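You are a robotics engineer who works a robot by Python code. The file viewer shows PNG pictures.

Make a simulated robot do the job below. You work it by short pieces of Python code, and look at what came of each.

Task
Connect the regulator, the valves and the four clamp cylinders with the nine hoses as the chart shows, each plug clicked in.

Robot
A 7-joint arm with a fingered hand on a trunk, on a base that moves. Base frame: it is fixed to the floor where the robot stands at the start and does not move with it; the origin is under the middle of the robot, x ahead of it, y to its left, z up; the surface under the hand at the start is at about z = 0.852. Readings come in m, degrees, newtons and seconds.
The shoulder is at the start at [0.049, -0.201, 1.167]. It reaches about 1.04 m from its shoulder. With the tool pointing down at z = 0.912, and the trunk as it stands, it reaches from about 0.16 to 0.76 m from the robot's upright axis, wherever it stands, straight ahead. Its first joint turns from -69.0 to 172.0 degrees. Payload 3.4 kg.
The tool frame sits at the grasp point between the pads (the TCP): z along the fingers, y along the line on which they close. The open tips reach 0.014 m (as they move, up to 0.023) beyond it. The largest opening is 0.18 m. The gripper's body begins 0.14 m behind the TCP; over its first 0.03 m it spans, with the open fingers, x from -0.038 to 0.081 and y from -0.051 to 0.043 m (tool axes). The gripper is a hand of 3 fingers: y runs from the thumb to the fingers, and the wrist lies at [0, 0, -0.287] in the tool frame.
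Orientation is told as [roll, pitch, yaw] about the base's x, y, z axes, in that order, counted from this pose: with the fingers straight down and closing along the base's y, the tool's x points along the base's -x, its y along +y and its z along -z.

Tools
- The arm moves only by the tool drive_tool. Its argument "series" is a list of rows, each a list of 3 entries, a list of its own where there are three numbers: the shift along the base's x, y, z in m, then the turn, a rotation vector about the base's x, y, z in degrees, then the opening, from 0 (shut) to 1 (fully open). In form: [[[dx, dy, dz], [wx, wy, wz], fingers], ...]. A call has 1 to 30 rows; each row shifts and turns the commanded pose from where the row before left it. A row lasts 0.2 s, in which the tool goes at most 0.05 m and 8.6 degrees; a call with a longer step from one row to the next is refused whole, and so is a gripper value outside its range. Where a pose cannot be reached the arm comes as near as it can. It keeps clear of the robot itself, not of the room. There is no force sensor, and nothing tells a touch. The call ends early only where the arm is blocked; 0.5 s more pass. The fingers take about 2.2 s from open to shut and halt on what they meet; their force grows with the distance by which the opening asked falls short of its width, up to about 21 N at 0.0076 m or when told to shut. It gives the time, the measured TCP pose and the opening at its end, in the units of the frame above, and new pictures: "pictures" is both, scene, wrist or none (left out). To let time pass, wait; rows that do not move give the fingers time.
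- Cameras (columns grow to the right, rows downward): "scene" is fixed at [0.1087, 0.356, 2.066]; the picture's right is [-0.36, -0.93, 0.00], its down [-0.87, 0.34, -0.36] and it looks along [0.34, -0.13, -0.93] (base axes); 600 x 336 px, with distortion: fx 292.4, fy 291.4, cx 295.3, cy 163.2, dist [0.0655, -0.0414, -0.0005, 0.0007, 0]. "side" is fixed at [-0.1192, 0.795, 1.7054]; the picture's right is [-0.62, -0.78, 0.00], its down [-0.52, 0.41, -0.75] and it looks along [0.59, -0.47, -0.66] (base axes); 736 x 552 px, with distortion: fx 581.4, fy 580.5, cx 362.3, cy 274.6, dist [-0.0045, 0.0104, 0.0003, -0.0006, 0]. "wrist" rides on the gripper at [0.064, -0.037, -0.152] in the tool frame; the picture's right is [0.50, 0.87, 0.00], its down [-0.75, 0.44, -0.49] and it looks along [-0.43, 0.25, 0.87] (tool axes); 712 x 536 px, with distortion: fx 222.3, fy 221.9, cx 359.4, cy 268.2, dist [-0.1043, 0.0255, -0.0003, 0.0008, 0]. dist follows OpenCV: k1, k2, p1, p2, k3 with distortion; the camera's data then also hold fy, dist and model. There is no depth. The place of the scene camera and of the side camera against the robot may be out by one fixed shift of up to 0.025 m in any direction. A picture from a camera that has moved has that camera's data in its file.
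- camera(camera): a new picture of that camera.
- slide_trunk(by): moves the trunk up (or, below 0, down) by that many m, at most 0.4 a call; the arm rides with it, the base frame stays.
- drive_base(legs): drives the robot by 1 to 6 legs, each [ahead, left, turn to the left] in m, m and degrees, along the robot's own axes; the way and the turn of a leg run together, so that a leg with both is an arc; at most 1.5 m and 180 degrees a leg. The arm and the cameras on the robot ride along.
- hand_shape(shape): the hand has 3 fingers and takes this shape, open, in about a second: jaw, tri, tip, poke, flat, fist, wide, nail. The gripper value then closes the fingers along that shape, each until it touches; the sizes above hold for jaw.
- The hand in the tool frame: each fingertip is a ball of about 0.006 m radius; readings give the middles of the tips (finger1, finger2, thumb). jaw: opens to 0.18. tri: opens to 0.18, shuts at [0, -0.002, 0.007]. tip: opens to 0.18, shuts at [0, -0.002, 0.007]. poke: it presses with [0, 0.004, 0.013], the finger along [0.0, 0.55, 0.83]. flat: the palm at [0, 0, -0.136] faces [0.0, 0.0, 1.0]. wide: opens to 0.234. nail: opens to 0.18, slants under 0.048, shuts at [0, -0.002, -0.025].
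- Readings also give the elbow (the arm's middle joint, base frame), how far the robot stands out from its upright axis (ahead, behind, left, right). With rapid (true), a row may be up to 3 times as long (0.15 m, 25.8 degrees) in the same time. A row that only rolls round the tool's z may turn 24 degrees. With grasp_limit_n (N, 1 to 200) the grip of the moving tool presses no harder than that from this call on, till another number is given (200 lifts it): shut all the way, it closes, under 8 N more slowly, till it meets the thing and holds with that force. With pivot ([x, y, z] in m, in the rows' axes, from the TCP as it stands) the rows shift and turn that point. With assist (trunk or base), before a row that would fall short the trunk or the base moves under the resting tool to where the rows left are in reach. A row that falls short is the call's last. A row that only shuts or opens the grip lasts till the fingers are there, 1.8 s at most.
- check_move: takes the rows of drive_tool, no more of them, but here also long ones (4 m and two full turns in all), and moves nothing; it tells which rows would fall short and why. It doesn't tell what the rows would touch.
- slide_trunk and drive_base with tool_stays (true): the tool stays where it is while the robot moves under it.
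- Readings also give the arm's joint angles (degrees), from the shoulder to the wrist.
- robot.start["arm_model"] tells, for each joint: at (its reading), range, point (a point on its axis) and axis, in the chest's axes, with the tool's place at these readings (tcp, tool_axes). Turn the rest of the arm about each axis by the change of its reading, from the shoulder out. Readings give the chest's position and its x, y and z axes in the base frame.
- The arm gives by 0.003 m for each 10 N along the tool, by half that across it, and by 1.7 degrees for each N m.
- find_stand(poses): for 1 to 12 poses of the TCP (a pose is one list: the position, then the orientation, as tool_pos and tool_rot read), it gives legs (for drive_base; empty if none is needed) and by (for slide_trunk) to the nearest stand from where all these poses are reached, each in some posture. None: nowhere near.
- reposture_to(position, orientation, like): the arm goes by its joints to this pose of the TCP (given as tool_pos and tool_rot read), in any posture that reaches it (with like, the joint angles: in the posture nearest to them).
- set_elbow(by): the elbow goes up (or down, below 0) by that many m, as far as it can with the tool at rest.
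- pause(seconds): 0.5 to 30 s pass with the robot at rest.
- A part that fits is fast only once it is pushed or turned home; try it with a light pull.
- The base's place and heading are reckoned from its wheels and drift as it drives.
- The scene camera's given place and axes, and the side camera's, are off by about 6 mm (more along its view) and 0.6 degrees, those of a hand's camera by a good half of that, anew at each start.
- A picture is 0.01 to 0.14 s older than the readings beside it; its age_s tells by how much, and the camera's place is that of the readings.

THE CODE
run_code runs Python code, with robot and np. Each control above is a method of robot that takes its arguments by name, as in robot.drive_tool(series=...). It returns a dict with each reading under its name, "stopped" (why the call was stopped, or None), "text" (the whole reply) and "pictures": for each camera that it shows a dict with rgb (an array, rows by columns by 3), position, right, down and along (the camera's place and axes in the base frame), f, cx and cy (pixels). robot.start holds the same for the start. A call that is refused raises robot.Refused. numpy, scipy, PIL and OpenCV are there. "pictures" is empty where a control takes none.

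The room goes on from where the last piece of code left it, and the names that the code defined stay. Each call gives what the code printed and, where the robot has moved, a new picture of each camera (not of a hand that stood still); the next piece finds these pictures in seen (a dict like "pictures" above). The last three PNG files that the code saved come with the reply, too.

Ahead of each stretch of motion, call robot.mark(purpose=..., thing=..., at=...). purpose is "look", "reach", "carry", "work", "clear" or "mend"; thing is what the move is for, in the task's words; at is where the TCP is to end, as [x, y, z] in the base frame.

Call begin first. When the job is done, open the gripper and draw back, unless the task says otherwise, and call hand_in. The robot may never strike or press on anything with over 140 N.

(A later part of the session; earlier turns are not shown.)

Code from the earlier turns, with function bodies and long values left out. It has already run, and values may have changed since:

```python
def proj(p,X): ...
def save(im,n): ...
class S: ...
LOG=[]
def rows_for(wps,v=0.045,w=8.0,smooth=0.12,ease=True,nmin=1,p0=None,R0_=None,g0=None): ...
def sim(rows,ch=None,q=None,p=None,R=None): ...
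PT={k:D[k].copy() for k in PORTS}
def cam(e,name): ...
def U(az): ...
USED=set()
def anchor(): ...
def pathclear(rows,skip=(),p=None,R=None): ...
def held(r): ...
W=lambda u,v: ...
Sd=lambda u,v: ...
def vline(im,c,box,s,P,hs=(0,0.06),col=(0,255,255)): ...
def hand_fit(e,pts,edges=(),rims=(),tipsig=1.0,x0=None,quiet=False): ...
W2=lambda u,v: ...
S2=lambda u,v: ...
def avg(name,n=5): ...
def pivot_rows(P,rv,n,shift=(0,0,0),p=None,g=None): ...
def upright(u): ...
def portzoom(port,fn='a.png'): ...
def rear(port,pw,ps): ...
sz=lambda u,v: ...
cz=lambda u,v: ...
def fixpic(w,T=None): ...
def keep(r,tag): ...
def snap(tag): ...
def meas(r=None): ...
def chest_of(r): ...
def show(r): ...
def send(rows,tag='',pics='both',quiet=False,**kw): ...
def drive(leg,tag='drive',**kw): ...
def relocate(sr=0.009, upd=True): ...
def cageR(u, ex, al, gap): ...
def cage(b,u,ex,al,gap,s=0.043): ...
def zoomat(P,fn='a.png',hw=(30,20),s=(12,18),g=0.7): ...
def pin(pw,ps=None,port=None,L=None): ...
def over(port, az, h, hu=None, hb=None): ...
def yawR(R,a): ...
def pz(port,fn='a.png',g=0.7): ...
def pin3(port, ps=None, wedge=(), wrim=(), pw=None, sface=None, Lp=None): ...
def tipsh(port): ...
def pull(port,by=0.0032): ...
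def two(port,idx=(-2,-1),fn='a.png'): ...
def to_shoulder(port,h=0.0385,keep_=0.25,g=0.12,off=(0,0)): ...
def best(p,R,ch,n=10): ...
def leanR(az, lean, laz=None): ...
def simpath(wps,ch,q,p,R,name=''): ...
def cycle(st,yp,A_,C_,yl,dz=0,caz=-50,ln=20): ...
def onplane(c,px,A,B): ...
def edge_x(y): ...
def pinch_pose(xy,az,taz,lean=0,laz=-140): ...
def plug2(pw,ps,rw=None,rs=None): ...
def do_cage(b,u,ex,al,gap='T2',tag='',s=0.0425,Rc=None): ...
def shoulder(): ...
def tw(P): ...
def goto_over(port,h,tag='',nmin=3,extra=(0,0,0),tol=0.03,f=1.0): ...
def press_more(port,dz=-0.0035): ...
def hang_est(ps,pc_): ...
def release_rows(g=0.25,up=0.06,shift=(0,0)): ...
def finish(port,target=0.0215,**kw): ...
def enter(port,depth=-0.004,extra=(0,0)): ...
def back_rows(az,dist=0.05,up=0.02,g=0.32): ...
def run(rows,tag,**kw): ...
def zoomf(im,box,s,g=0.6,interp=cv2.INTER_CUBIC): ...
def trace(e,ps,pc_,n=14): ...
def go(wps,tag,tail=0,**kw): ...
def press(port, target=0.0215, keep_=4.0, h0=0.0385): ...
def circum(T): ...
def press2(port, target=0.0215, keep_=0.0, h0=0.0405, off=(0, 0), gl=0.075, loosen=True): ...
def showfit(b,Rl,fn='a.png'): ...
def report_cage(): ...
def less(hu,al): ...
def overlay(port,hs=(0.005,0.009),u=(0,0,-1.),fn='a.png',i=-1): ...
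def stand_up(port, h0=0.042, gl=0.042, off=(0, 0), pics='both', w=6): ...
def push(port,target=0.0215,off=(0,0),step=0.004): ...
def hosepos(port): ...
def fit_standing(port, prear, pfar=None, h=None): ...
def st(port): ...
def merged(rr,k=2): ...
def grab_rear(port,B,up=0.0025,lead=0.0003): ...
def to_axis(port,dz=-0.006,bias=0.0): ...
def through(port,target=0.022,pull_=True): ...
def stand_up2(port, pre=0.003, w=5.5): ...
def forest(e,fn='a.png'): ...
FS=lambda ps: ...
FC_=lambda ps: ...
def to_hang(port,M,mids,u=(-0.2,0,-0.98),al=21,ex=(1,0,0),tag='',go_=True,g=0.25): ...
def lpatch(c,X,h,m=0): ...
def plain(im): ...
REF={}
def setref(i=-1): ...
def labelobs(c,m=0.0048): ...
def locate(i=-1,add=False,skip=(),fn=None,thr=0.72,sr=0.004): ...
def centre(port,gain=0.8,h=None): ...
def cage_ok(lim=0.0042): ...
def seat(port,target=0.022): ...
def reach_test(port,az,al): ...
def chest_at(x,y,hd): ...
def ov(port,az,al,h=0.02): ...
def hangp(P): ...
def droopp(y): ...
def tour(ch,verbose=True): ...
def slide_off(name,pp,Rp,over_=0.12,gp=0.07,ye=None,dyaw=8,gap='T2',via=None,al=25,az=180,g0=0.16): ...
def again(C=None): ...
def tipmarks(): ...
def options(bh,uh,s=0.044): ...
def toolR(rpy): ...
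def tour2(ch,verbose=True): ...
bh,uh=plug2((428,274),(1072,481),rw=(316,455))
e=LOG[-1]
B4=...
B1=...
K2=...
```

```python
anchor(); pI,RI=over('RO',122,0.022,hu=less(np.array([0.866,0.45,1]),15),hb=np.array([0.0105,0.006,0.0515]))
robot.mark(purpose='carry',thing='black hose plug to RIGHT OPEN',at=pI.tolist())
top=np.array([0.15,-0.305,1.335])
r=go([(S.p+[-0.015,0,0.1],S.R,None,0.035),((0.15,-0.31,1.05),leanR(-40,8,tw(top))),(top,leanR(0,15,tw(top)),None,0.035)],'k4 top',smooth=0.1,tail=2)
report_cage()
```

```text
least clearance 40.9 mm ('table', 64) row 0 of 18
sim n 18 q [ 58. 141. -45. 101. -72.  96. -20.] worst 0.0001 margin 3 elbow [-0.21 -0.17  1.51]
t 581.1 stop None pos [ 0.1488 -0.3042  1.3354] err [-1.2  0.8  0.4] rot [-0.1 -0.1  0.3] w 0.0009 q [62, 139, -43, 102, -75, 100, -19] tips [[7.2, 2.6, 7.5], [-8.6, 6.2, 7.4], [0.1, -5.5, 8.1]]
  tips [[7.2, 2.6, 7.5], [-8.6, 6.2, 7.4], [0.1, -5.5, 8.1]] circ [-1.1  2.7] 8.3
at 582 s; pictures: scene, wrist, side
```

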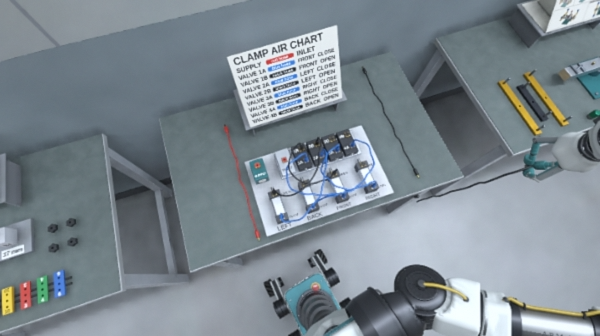

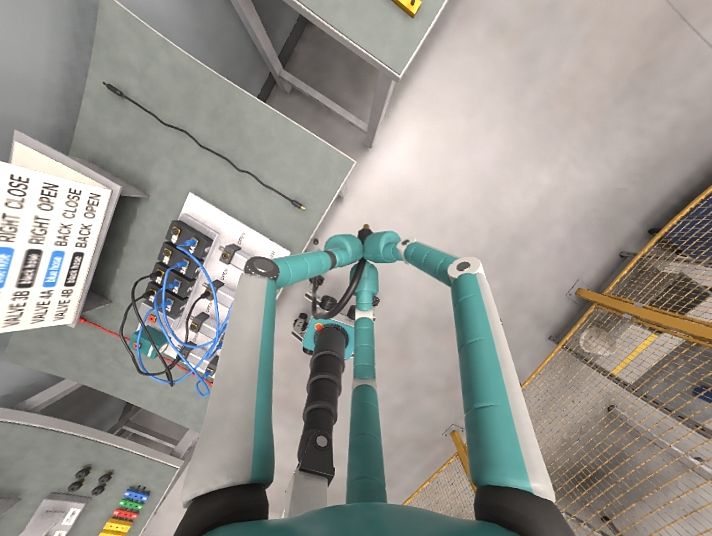

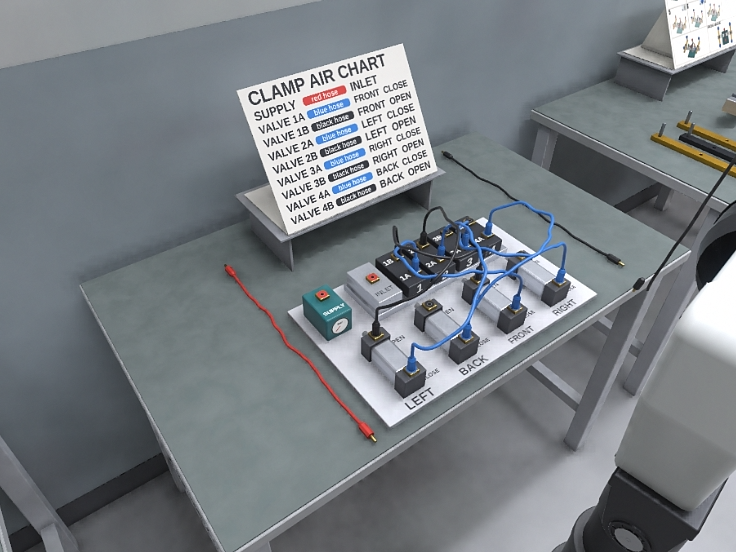

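```python
e=snap('k4 swing'); save(zoomf(e['pics']['side']['rgb'],(560,180,736,356),4,0.8),'a.png'); save(zoomf(e['pics']['scene']['rgb'],(380,120,556,250),4,0.8),'b.png')
wps=[((0.14,-0.29,1.2),leanR(55,8,tw(top))),((0.15,-0.25,1.07),leanR(108,0)),((0.27,-0.19,1.01),leanR(122,5,0),None,0.035),(pI+[-0.02,-0.085,0.006],RI,None,0.03),(pI,RI,None,0.022)]
rr=rows_for(wps,smooth=0.1); pathclear(rr); sim(rr); o=robot.check_move(series=merged(rr)+[[[0,0,-0.04],[0,0,0],S.g]]); print(len(rr),o['text'][:300])
```

```text
least clearance 58.5 mm ('pRO', 0) row 27 of 28
sim n 28 q [  75.   70.  -83.   82.  -90.   97. -103.] worst 0.0001 margin 9 elbow [ 0.18 -0.2   1.3 ]
28 every row is in reach
fingertips at the last pose, as now bent (base frame): [[0.428, -0.056, 0.934], [0.419, -0.067, 0.935], [0.419, -0.053, 0.934]]
at 586 s; pictures: scene, wrist, side, a.png, b.png
```

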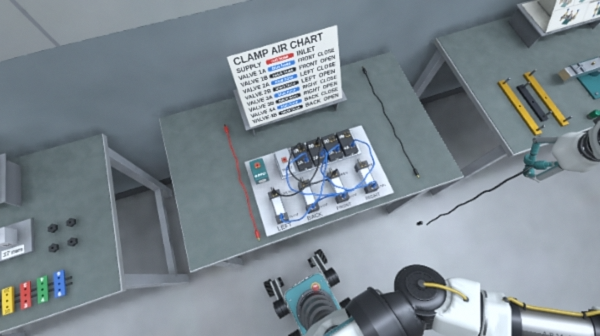

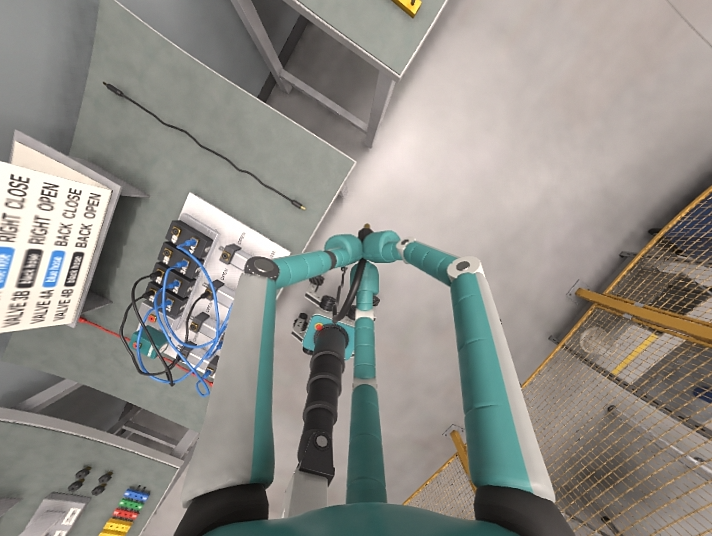

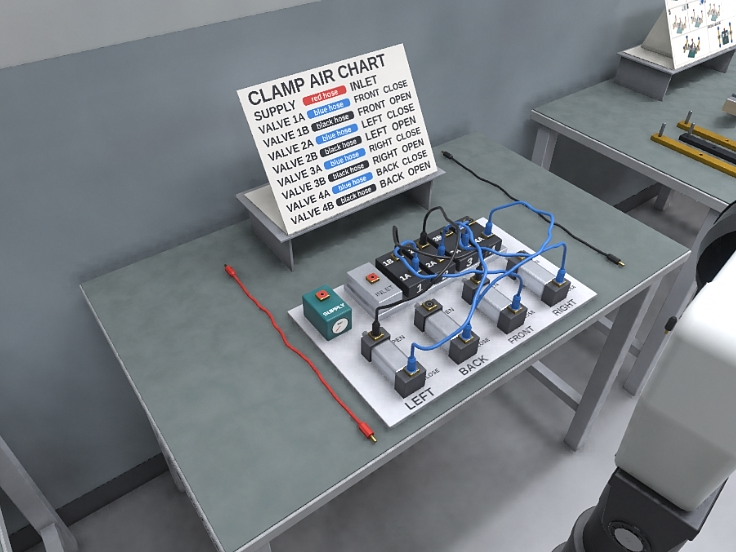

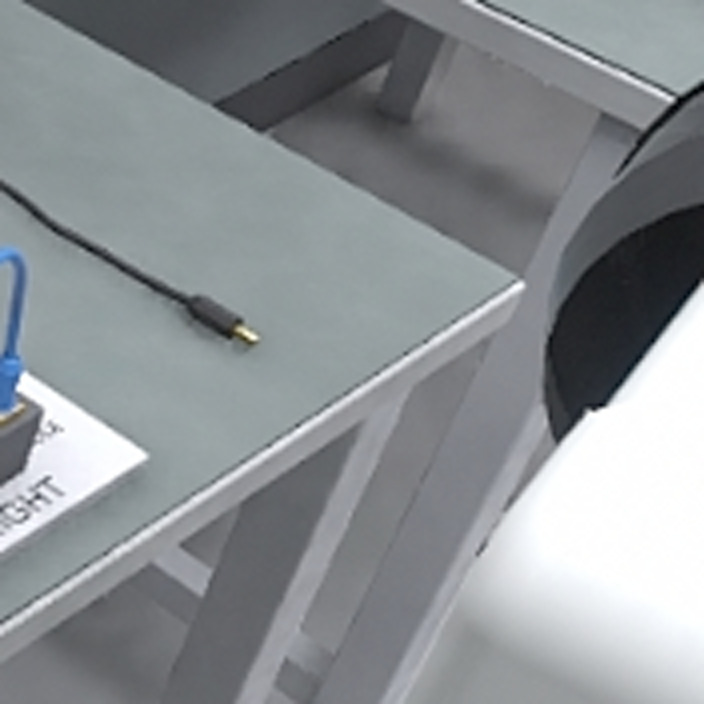

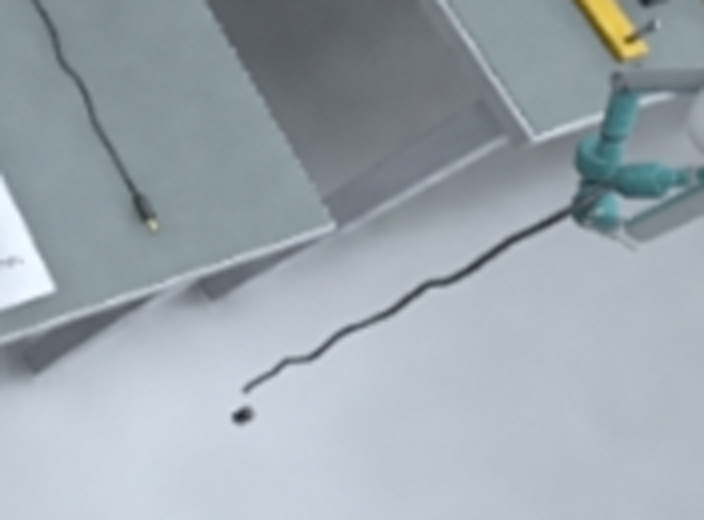

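```python
ims=[]
for i in range(6):
    pc_=robot.camera(camera='scene')['pictures']['scene']; ims.append(zoomf(pc_['rgb'],(395,165,475,245),4,0.8))
save(np.vstack([np.hstack(ims[:3]),np.hstack(ims[3:])]),'a.png')
cs=cam(LOG[-1],'scene'); print([((proj(cs,np.array([x,-0.27,0.82]))[0]-[395,165])*4).round() for x in (0.1,0.15,0.2,0.237)])
```

```text
[array([175., 223.]), array([149., 179.]), array([124., 136.]), array([106., 104.])]
at 591 s; pictures: a.png
```

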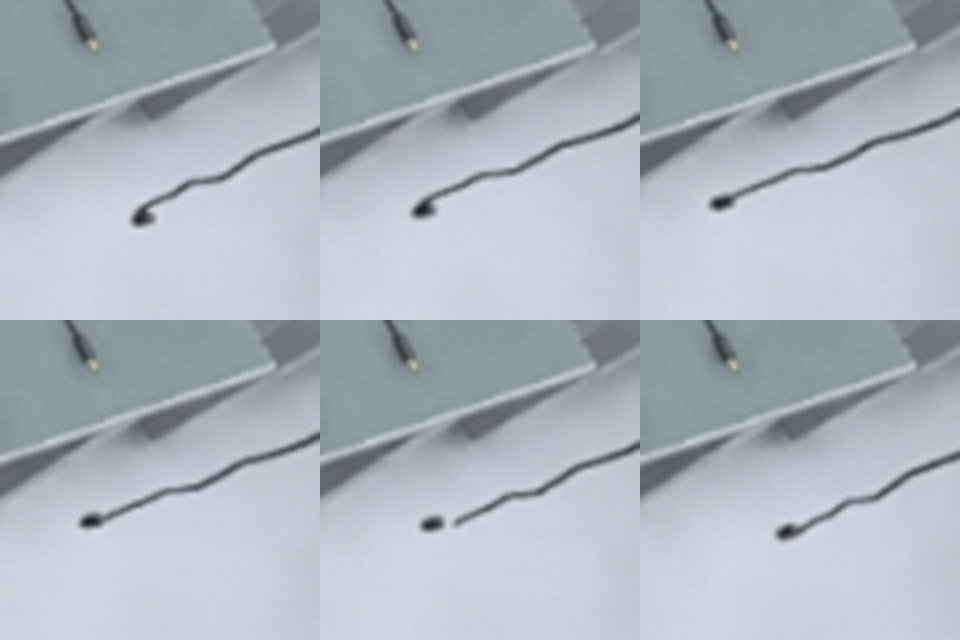

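```python
r=send(rr+[[[0,0,0],[0,0,0],S.g]],'above RO')
REF.clear(); locate(); setref(); pz('RO')
```

```text
t 600.6 stop None pos [ 0.4224 -0.0602  0.9815] err [-1.5 -2.2  0.4] rot [ 0.4 -0.   0.1] w 0.0002 q [76, 72, -85, 84, -90, 96, -103] tips [[5.9, 0.5, 5.6], [-7.1, 6.8, 7.5], [0.1, -5.5, 8.1]]
  located with 3B 4B RO res 0.07 tcp-S.p [-2.  -2.2  1.1] rot [0.19 0.07 0.08]
  label references ['BCc', 'FCn2', 'FCc', 'RCn1', 'FOo', '4Al', '4Bl']
  predicted ball px [412 268]  predicted ball px [1077  475]
at 601 s; pictures: scene, wrist, side, a.png
```

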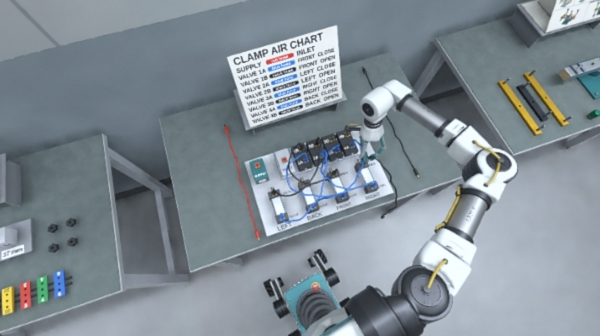

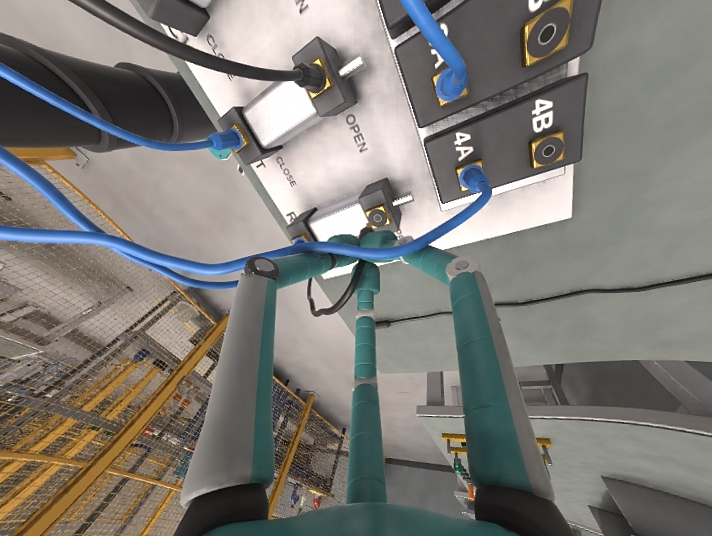

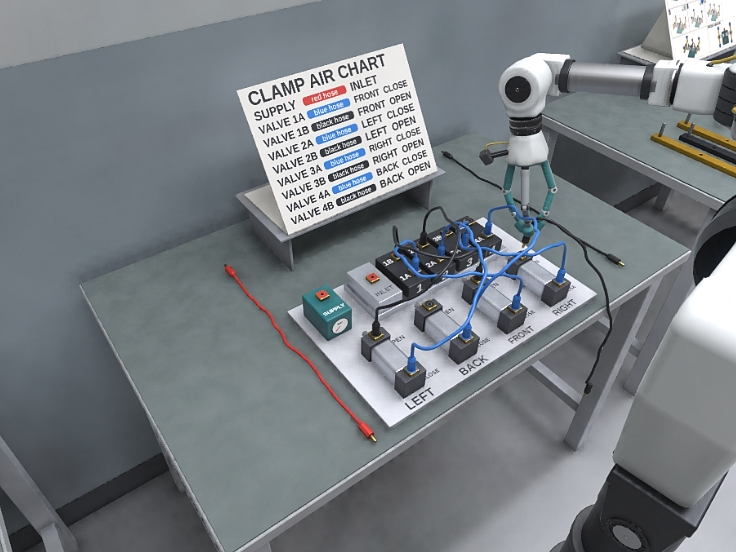

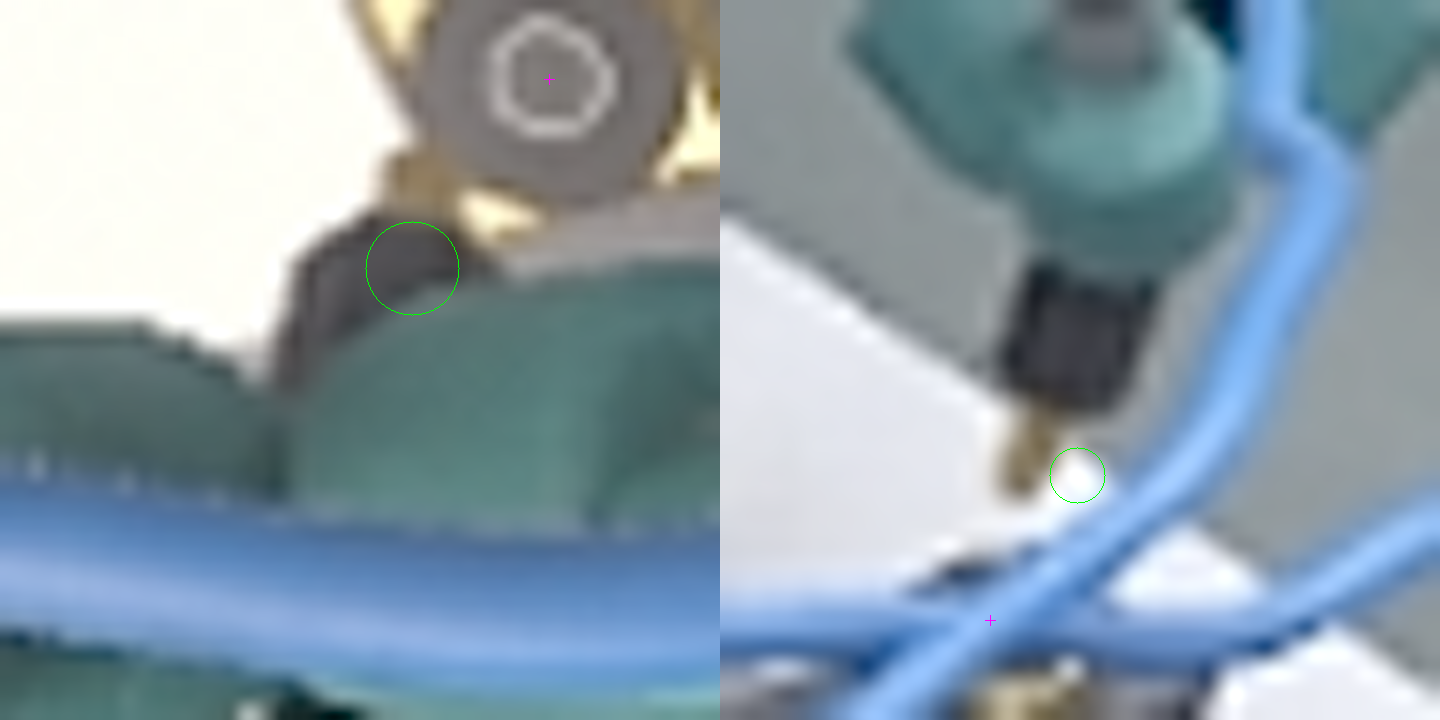

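```python
pin3('RO',pw=(424,190),ps=(1022,472))
goto_over('RO',0.0055,f=0.8)
```

```text
hb [13.5  0.3 50.5] L 45.9 alpha 18.9 axis [ 0.001  0.177 -0.984] ball-port [-2.4  4.4 24.1] sd [0.36 0.42 0.79] res [-0.0, 0.0, -0.1, 0.1, -0.0, 0.0, -0.1]
t 605.7 stop None pos [ 0.4265 -0.056   0.9632] err [ 2.2  1.2 -0.8] rot [ 0.2 -0.   0.2] w 0.0001 q [79, 68, -90, 86, -95, 97, -96] tips [[5.9, 0.5, 5.6], [-7.1, 6.8, 7.5], [0.1, -5.5, 8.1]]
  located with 4B FCc RCn1 FOo 4Al 4Bl res 0.23 tcp-S.p [1.5 1.1 0.2] rot [-0.01  0.   -0.11]
  ball-port [1.5 1.1 5.7] axis [ 0.     0.035 -0.999]
  predicted ball px [409 235]  predicted ball px [1062  477]
at 606 s; pictures: scene, wrist, side, a.png
```

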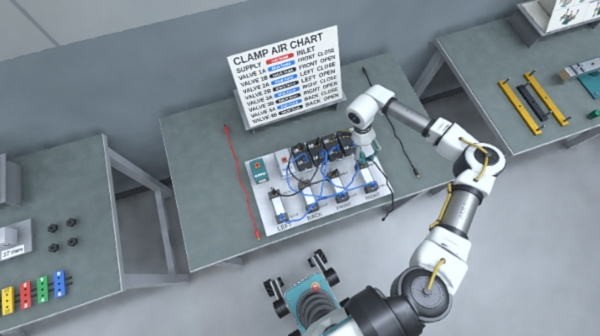

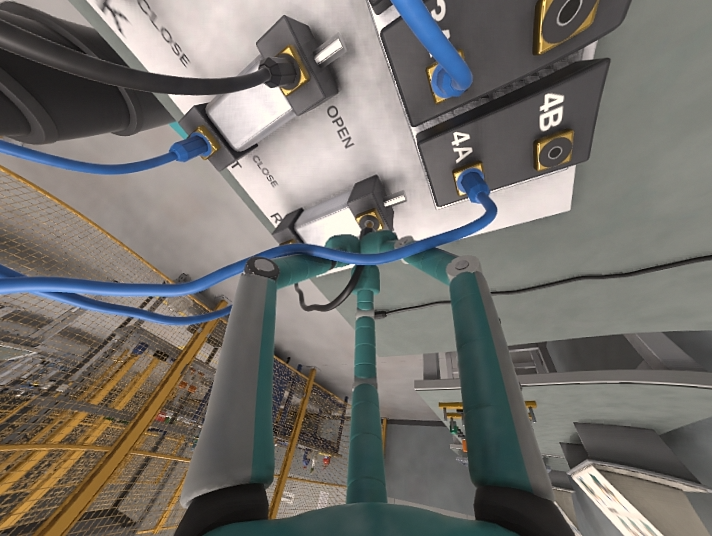

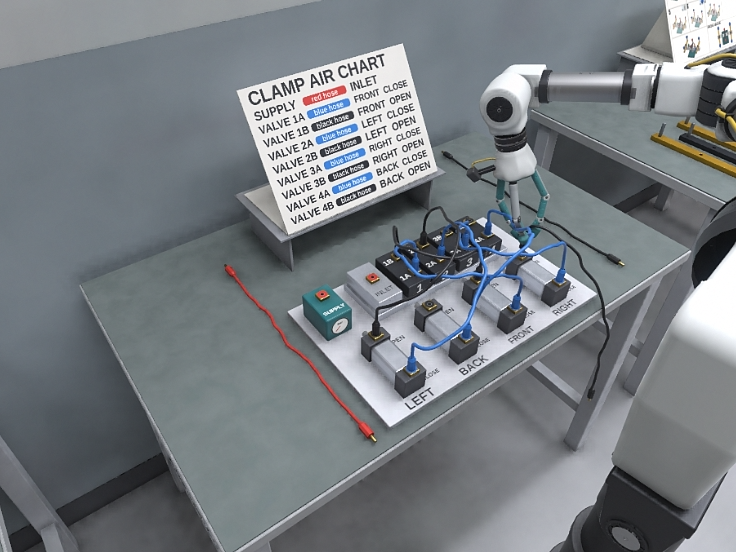

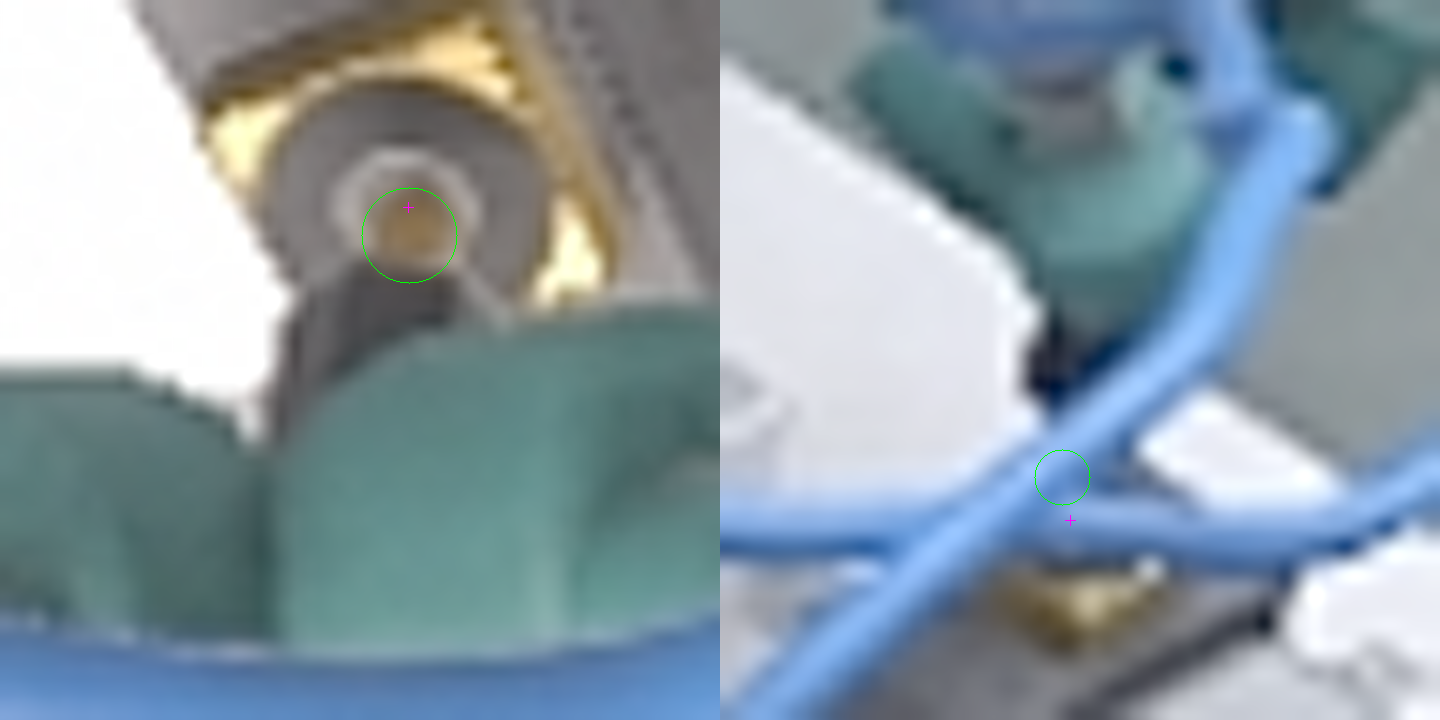

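```python
r_=centre('RO',h=0.004)
if np.hypot(*r_[:2])<0.0016:
    robot.mark(purpose='work',thing='press black plug into RIGHT OPEN',at=(PT['RO']+[0,0,0.038]).tolist())
    enter('RO',depth=-0.007); print((np.array(S.r['fingertips'])*1e3).round(1).tolist())
pz('RO')
```

```text
located with 4B FCc RCn1 FOo 4Al 4Bl res 0.25 tcp-S.p [0.9 0.8 0.2] rot [-0.05 -0.11 -0.09]
  ball-port [-0.2 -0.2  4. ]
  located with 4B FCc RCn1 FOo 4Al 4Bl res 0.26 tcp-S.p [0.6 0.6 1.5] rot [ 0.13  0.06 -0.  ]
  entered: ball-port [ 0.6  0.7 -5.5] give 1.5
[[5.1, 0.2, 5.7], [-7.6, 5.6, 7.9], [0.1, -5.5, 8.1]]
  predicted ball px [409 235]  predicted ball px [1071  480]
at 612 s; pictures: scene, wrist, side, a.png
```

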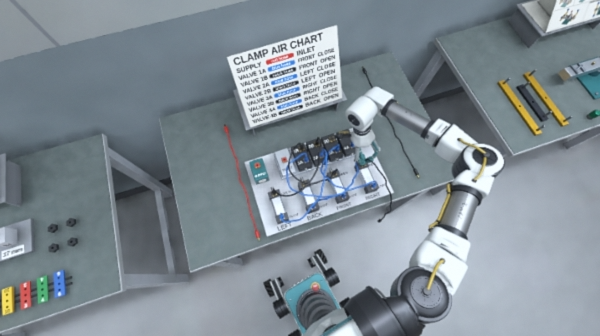

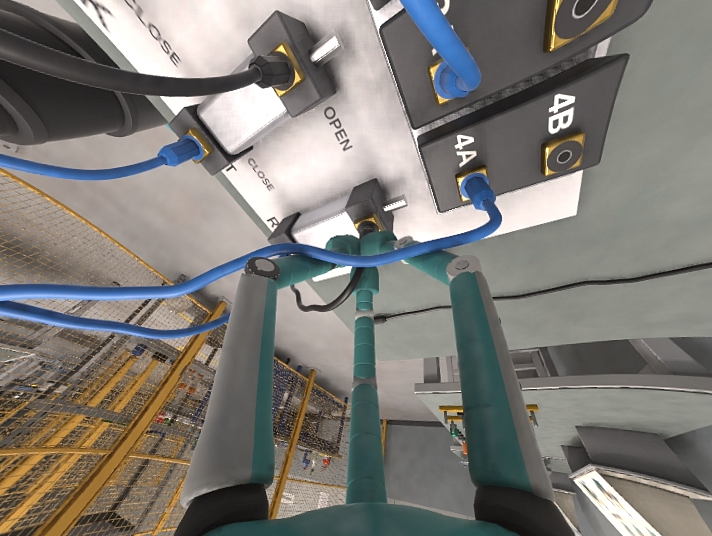

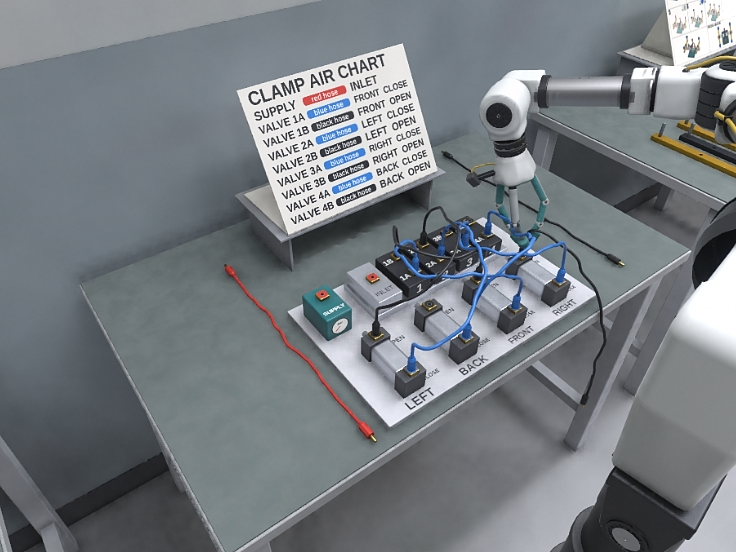

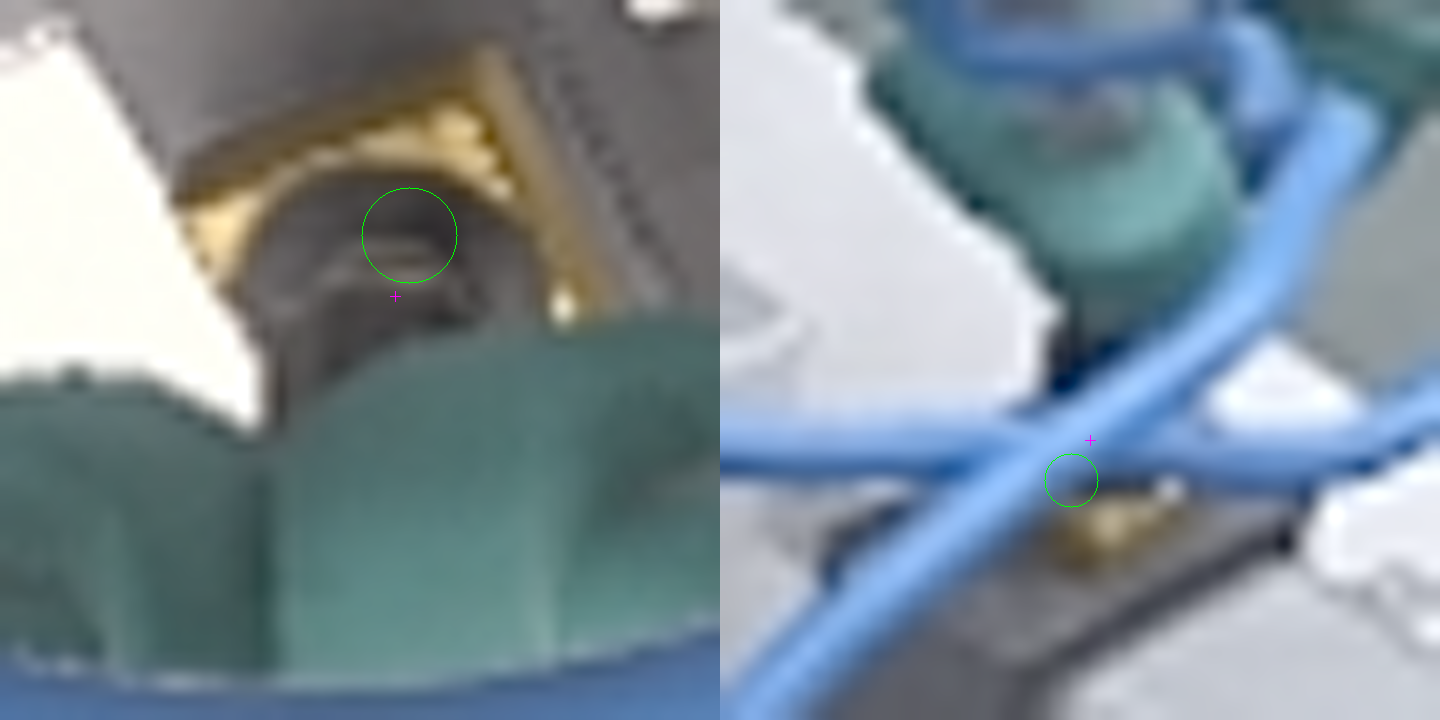

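```python
seat('RO')
```

```text
located with 3B 4B FCn2 FCc FOo 4Al 4Bl res 0.34 tcp-S.p [0.2 0.8 2. ] rot [-0.43  0.18 -0.08]
  hose [ 0.5 -0.6 39.4] tips [ 0.7  2.4 39.1] give 2.0 [[6.0, 0.6, 4.8], [-8.4, 7.0, 8.3], [-0.5, -5.4, 7.1]] circ [-1.8  2.5] 8.0
  located with 3B 4B FCn2 FCc FOo 4Al 4Bl res 0.35 tcp-S.p [0.7 0.6 3.4] rot [-0.21 -0.04 -0.09]
  hose [ 0.5 -0.2 32.8] tips [ 0.7  2.9 32.5] give 3.4 [[6.0, 0.6, 4.8], [-8.4, 7.0, 8.3], [-0.5, -5.4, 7.1]] circ [-1.8  2.5] 8.0
  located with 3B 4B FCn2 FCc FOo 4Al 4Bl res 0.39 tcp-S.p [0.9 1.8 9.1] rot [-0.36 -0.36 -0.17]
  hose [ 1.1  0.6 31.4] tips [ 0.6  4.2 31.1] give 9.1 [[6.6, -0.1, 6.1], [-9.3, 7.3, 7.1], [-0.5, -5.4, 7.1]] circ [-1.5  3.3] 8.8
  located with 3B 4B FCn2 FCc FOo 4Al 4Bl res 0.33 tcp-S.p [ 0.6  1.  -2.3] rot [-0.23  0.12 -0.05]
  pulled: tips [ 0.2  3.4 34.2] give -2.3 mm
[[6.6, -0.1, 6.1], [-8.5, 6.5, 7.7], [-0.5, -5.4, 7.1]]
at 619 s; pictures: scene, wrist, side, b.png, a.png
```

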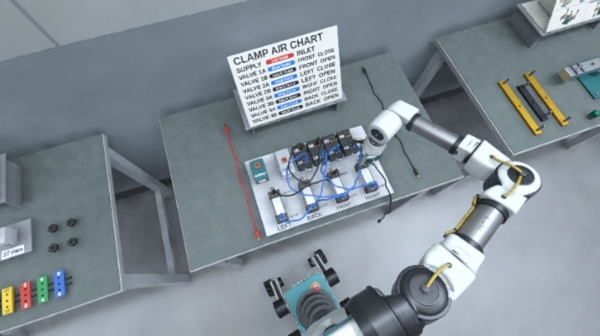

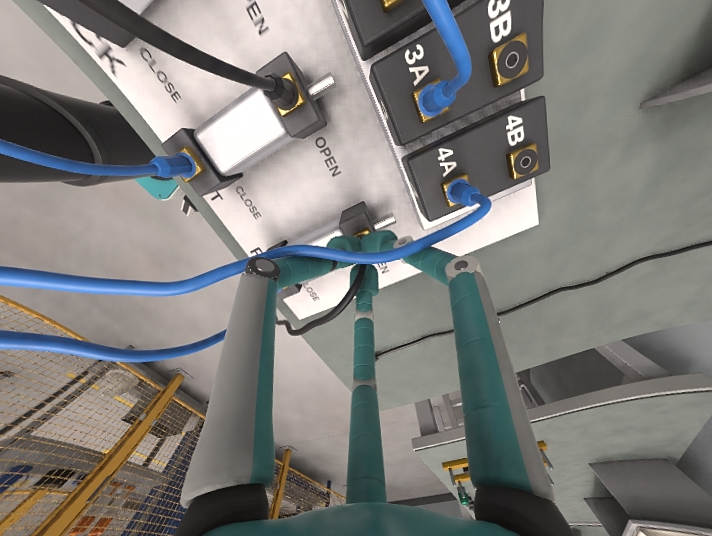

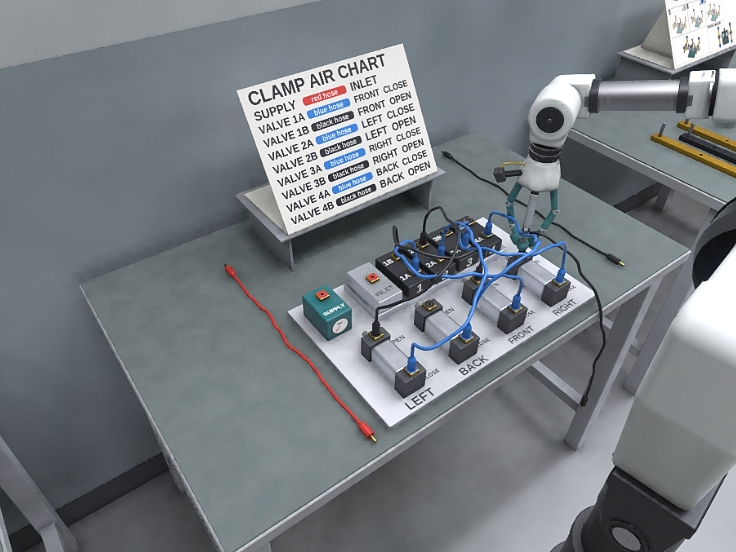

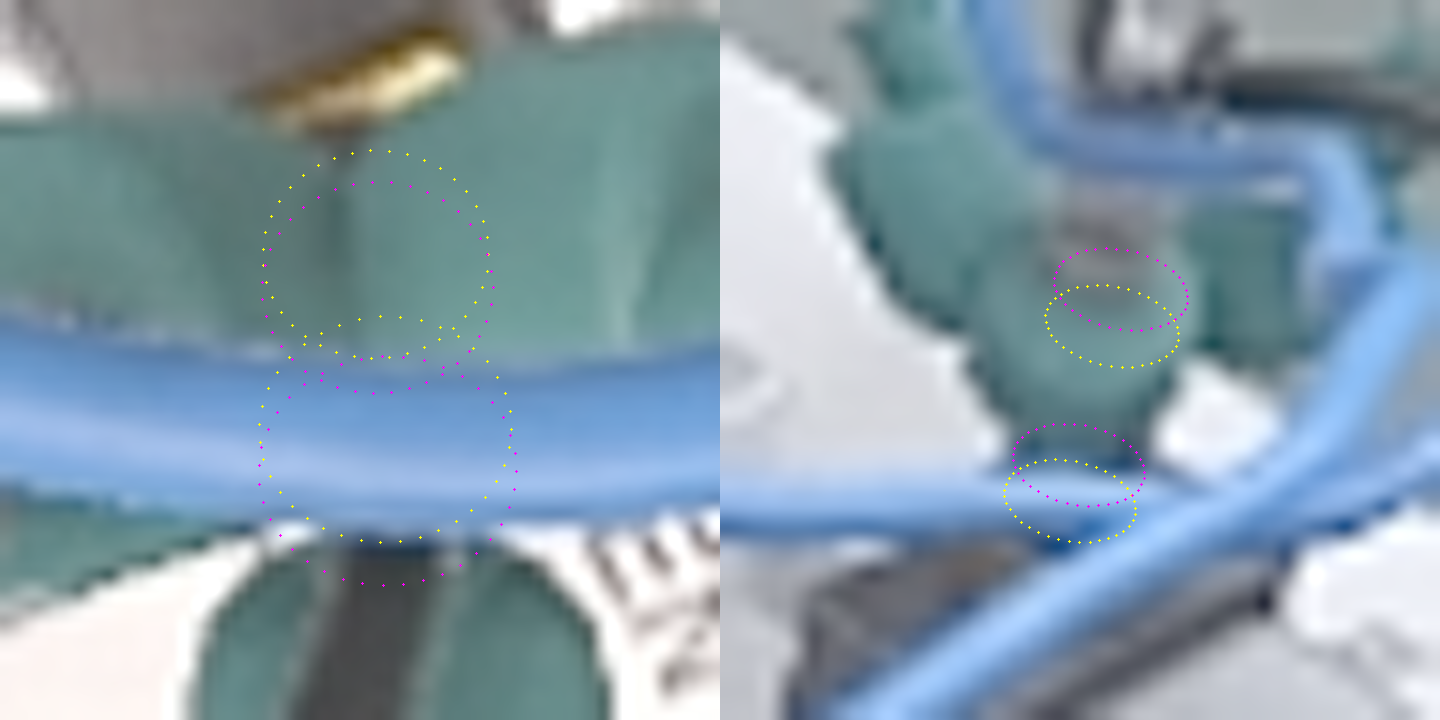

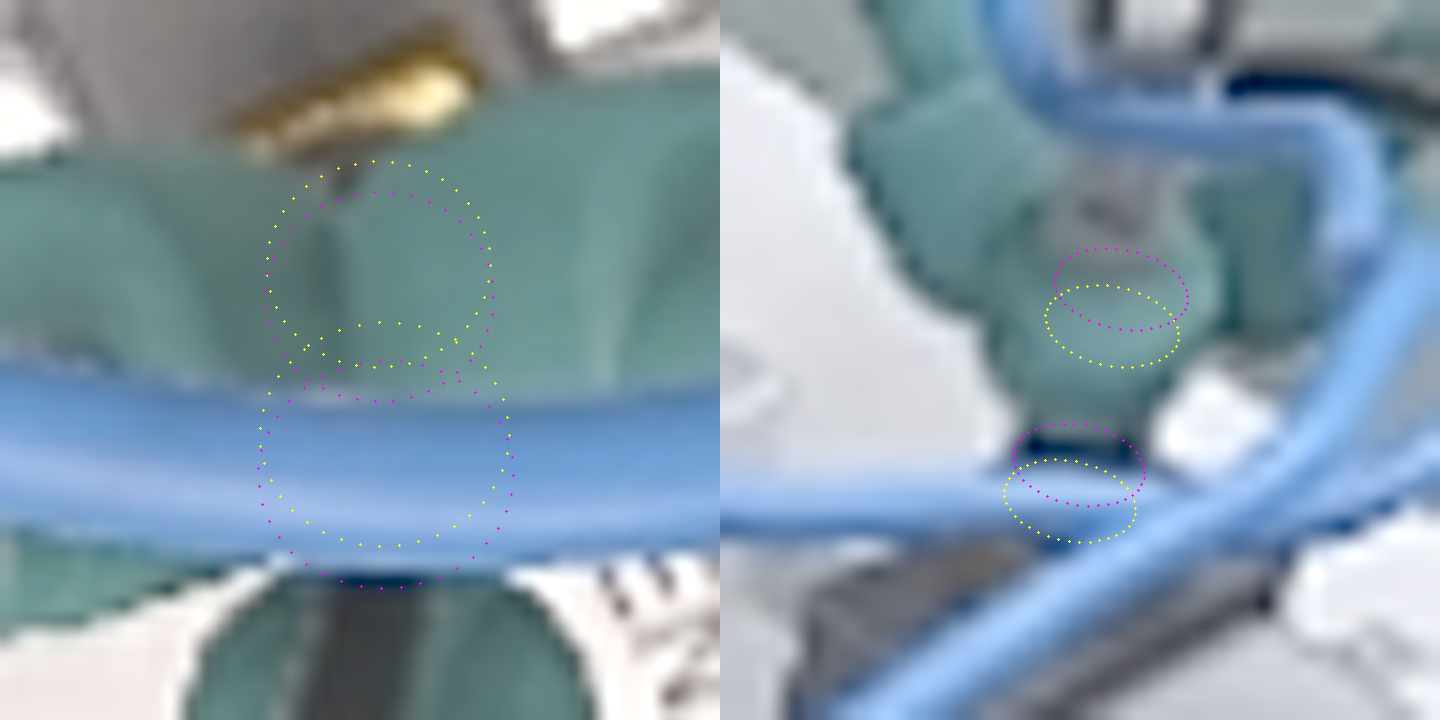

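```python
USED.add('RO'); anchor()
e=snap('after RO'); e['cam']=LOG[-2]['cam']; e['tcp']=LOG[-2]['tcp']
a=zoomf(e['pics']['side']['rgb'],(565,380,605,420),18,0.8); b=zoomf(e['pics']['scene']['rgb'],(362,198,402,238),18,0.8); save(np.hstack([a,b]),'a.png')
```

```text
at 619 s; pictures: a.png
```

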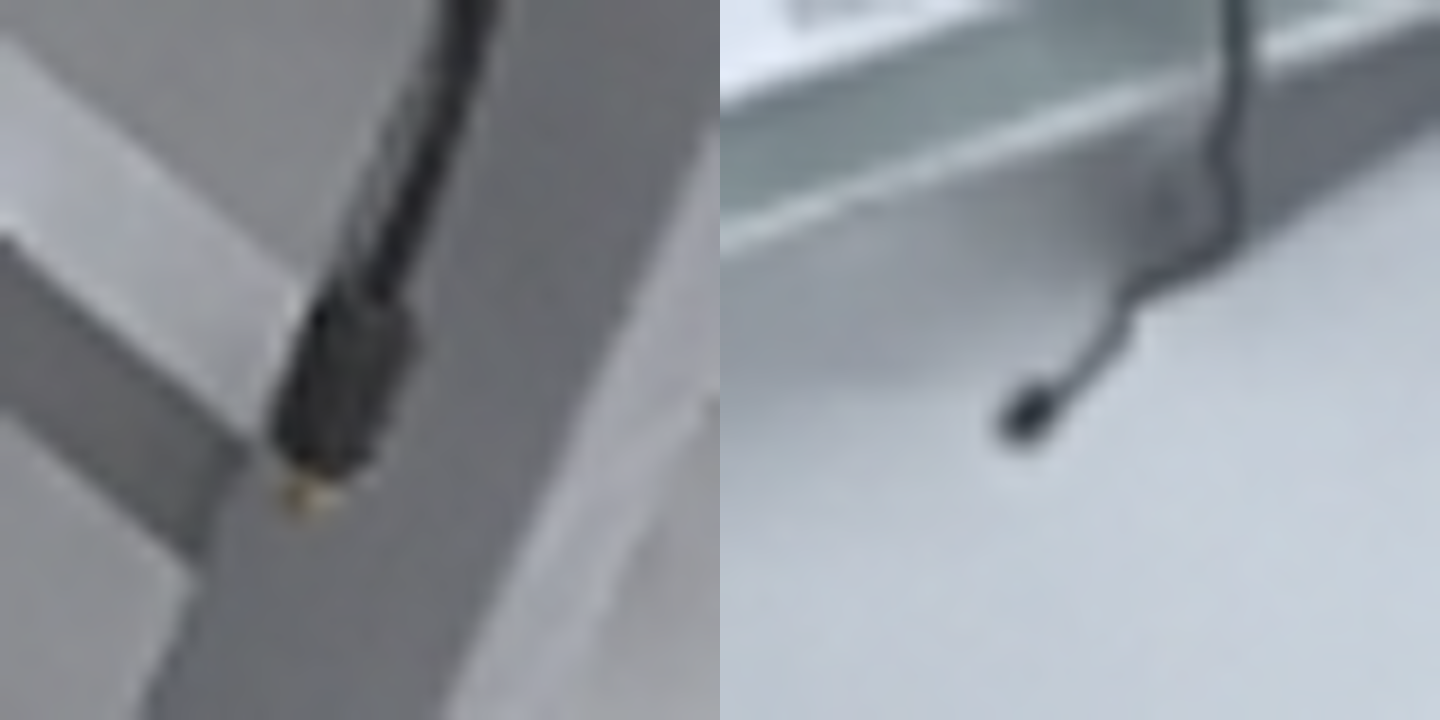

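```python
M=hang_est((583.7,400.6),(378.6,220.4))
mids=[((0.385,-0.115,1.08),0.2),((0.26,-0.20,1.06),0.55),((0.12,-0.20,0.92),0.92)]
to_hang('RO',M,mids,u=(-0.08,0,-1),tag='K3',go_=False)
```

```text
hanging plug middle [ 0.205  -0.1241  0.5617] [[-0.2, -0.1], [0.1, 0.1]]
  least clearance 25.9 mm ('pRO', 24) row 0 of 36
sim n 36 q [ -35.   71.  -25.   94. -148.   22.  109.] worst 0.0126 margin 0 elbow [-0.03 -0.24  1.21]
36 would fall short: row 16, 17, 18, 19 (row 16: joint 3, 5 at its end (1 is at the shoulder); short by 0.01 m and 1.0 degrees; another posture of the arm reaches the last pose; with assist the robot looks for a place from which the rows are in reach)
fingertips at the last pose, as now bent (base frame): [[0.202, -0.127, 0.581], [0.212, -0.114, 0.582], [0.21, -0.128, 0.582]]
at 619 s; pictures: scene, wrist, side
```

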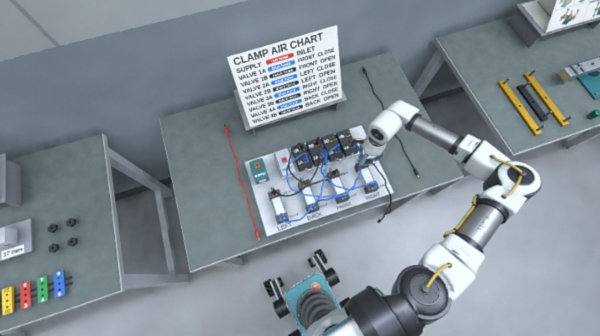

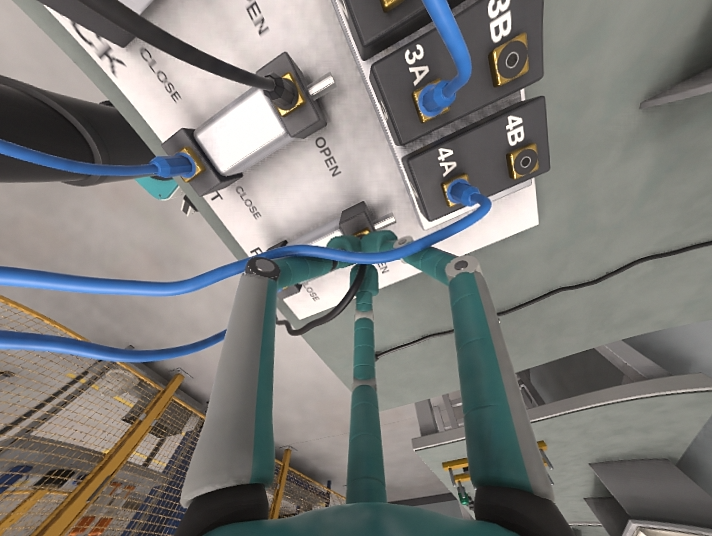

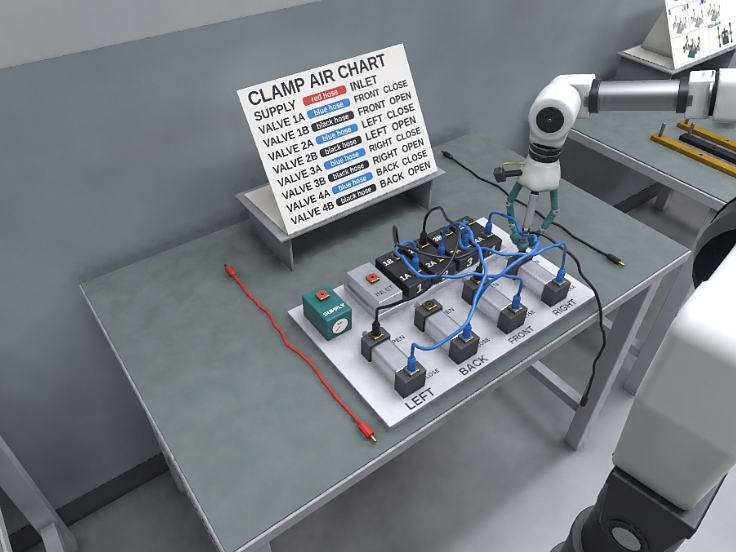

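```python
for exa,al,mids in ((-20,21,[((0.385,-0.115,1.08),0.2),((0.26,-0.18,1.06),0.55),((0.13,-0.13,0.93),0.92)]),(-30,21,[((0.385,-0.115,1.08),0.2),((0.26,-0.18,1.06),0.55),((0.13,-0.12,0.93),0.92)]),(-20,17,[((0.385,-0.115,1.08),0.2),((0.26,-0.18,1.06),0.55),((0.14,-0.13,0.93),0.92)])):
    print(exa,al); to_hang('RO',M,mids,u=(-0.08,0,-1),ex=U(exa),al=al,tag='K3',go_=False)
```

```text
-20 21
  least clearance 25.9 mm ('pRO', 24) row 0 of 38
sim n 38 q [ -37.   64.  -17.  100. -157.   37.  129.] worst 0.0149 margin 0 elbow [-0.06 -0.22  1.18]
38 would fall short: row 17, 18, 19, 20 (row 17: joint 3, 5 at its end (1 is at the shoulder); short by 0.034 m and 2.0 degrees; another posture of the arm reaches the last pose; with assist the robot looks for a place from which the rows are in reach)
fingertips at the last pose, as now bent (base frame): [[0.201, -0.125, 0.582], [0.215, -0.116, 0.582], [0.208, -0.129, 0.583]]
-30 21
  least clearance 25.9 mm ('pRO', 24) row 0 of 39
sim n 39 q [  23.   74.  -91.  102. -164.   42.  172.] worst 0.011 margin 0 elbow [ 0.08 -0.22  1.21]
39 would fall short: row 18 (row 18: joint 3, 5 at its end (1 is at the shoulder); short by 0.072 m and 4.0 degrees; another posture of the arm reaches the last pose; with assist the robot looks for a place from which the rows are in reach)
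fingertips at the last pose, as now bent (base frame): [[0.201, -0.124, 0.581], [0.217, -0.118, 0.582], [0.208, -0.129, 0.583]]
-20 17
  least clearance 25.9 mm ('pRO', 24) row 0 of 38
sim n 38 q [  38.   75. -108.  100. -161.   33.  164.] worst 0.0088 margin 0 elbow [ 0.1  -0.22  1.23]
38 every row is in reach
fingertips at the last pose, as now be
at 619 s; pictures: scene, wrist, side
```

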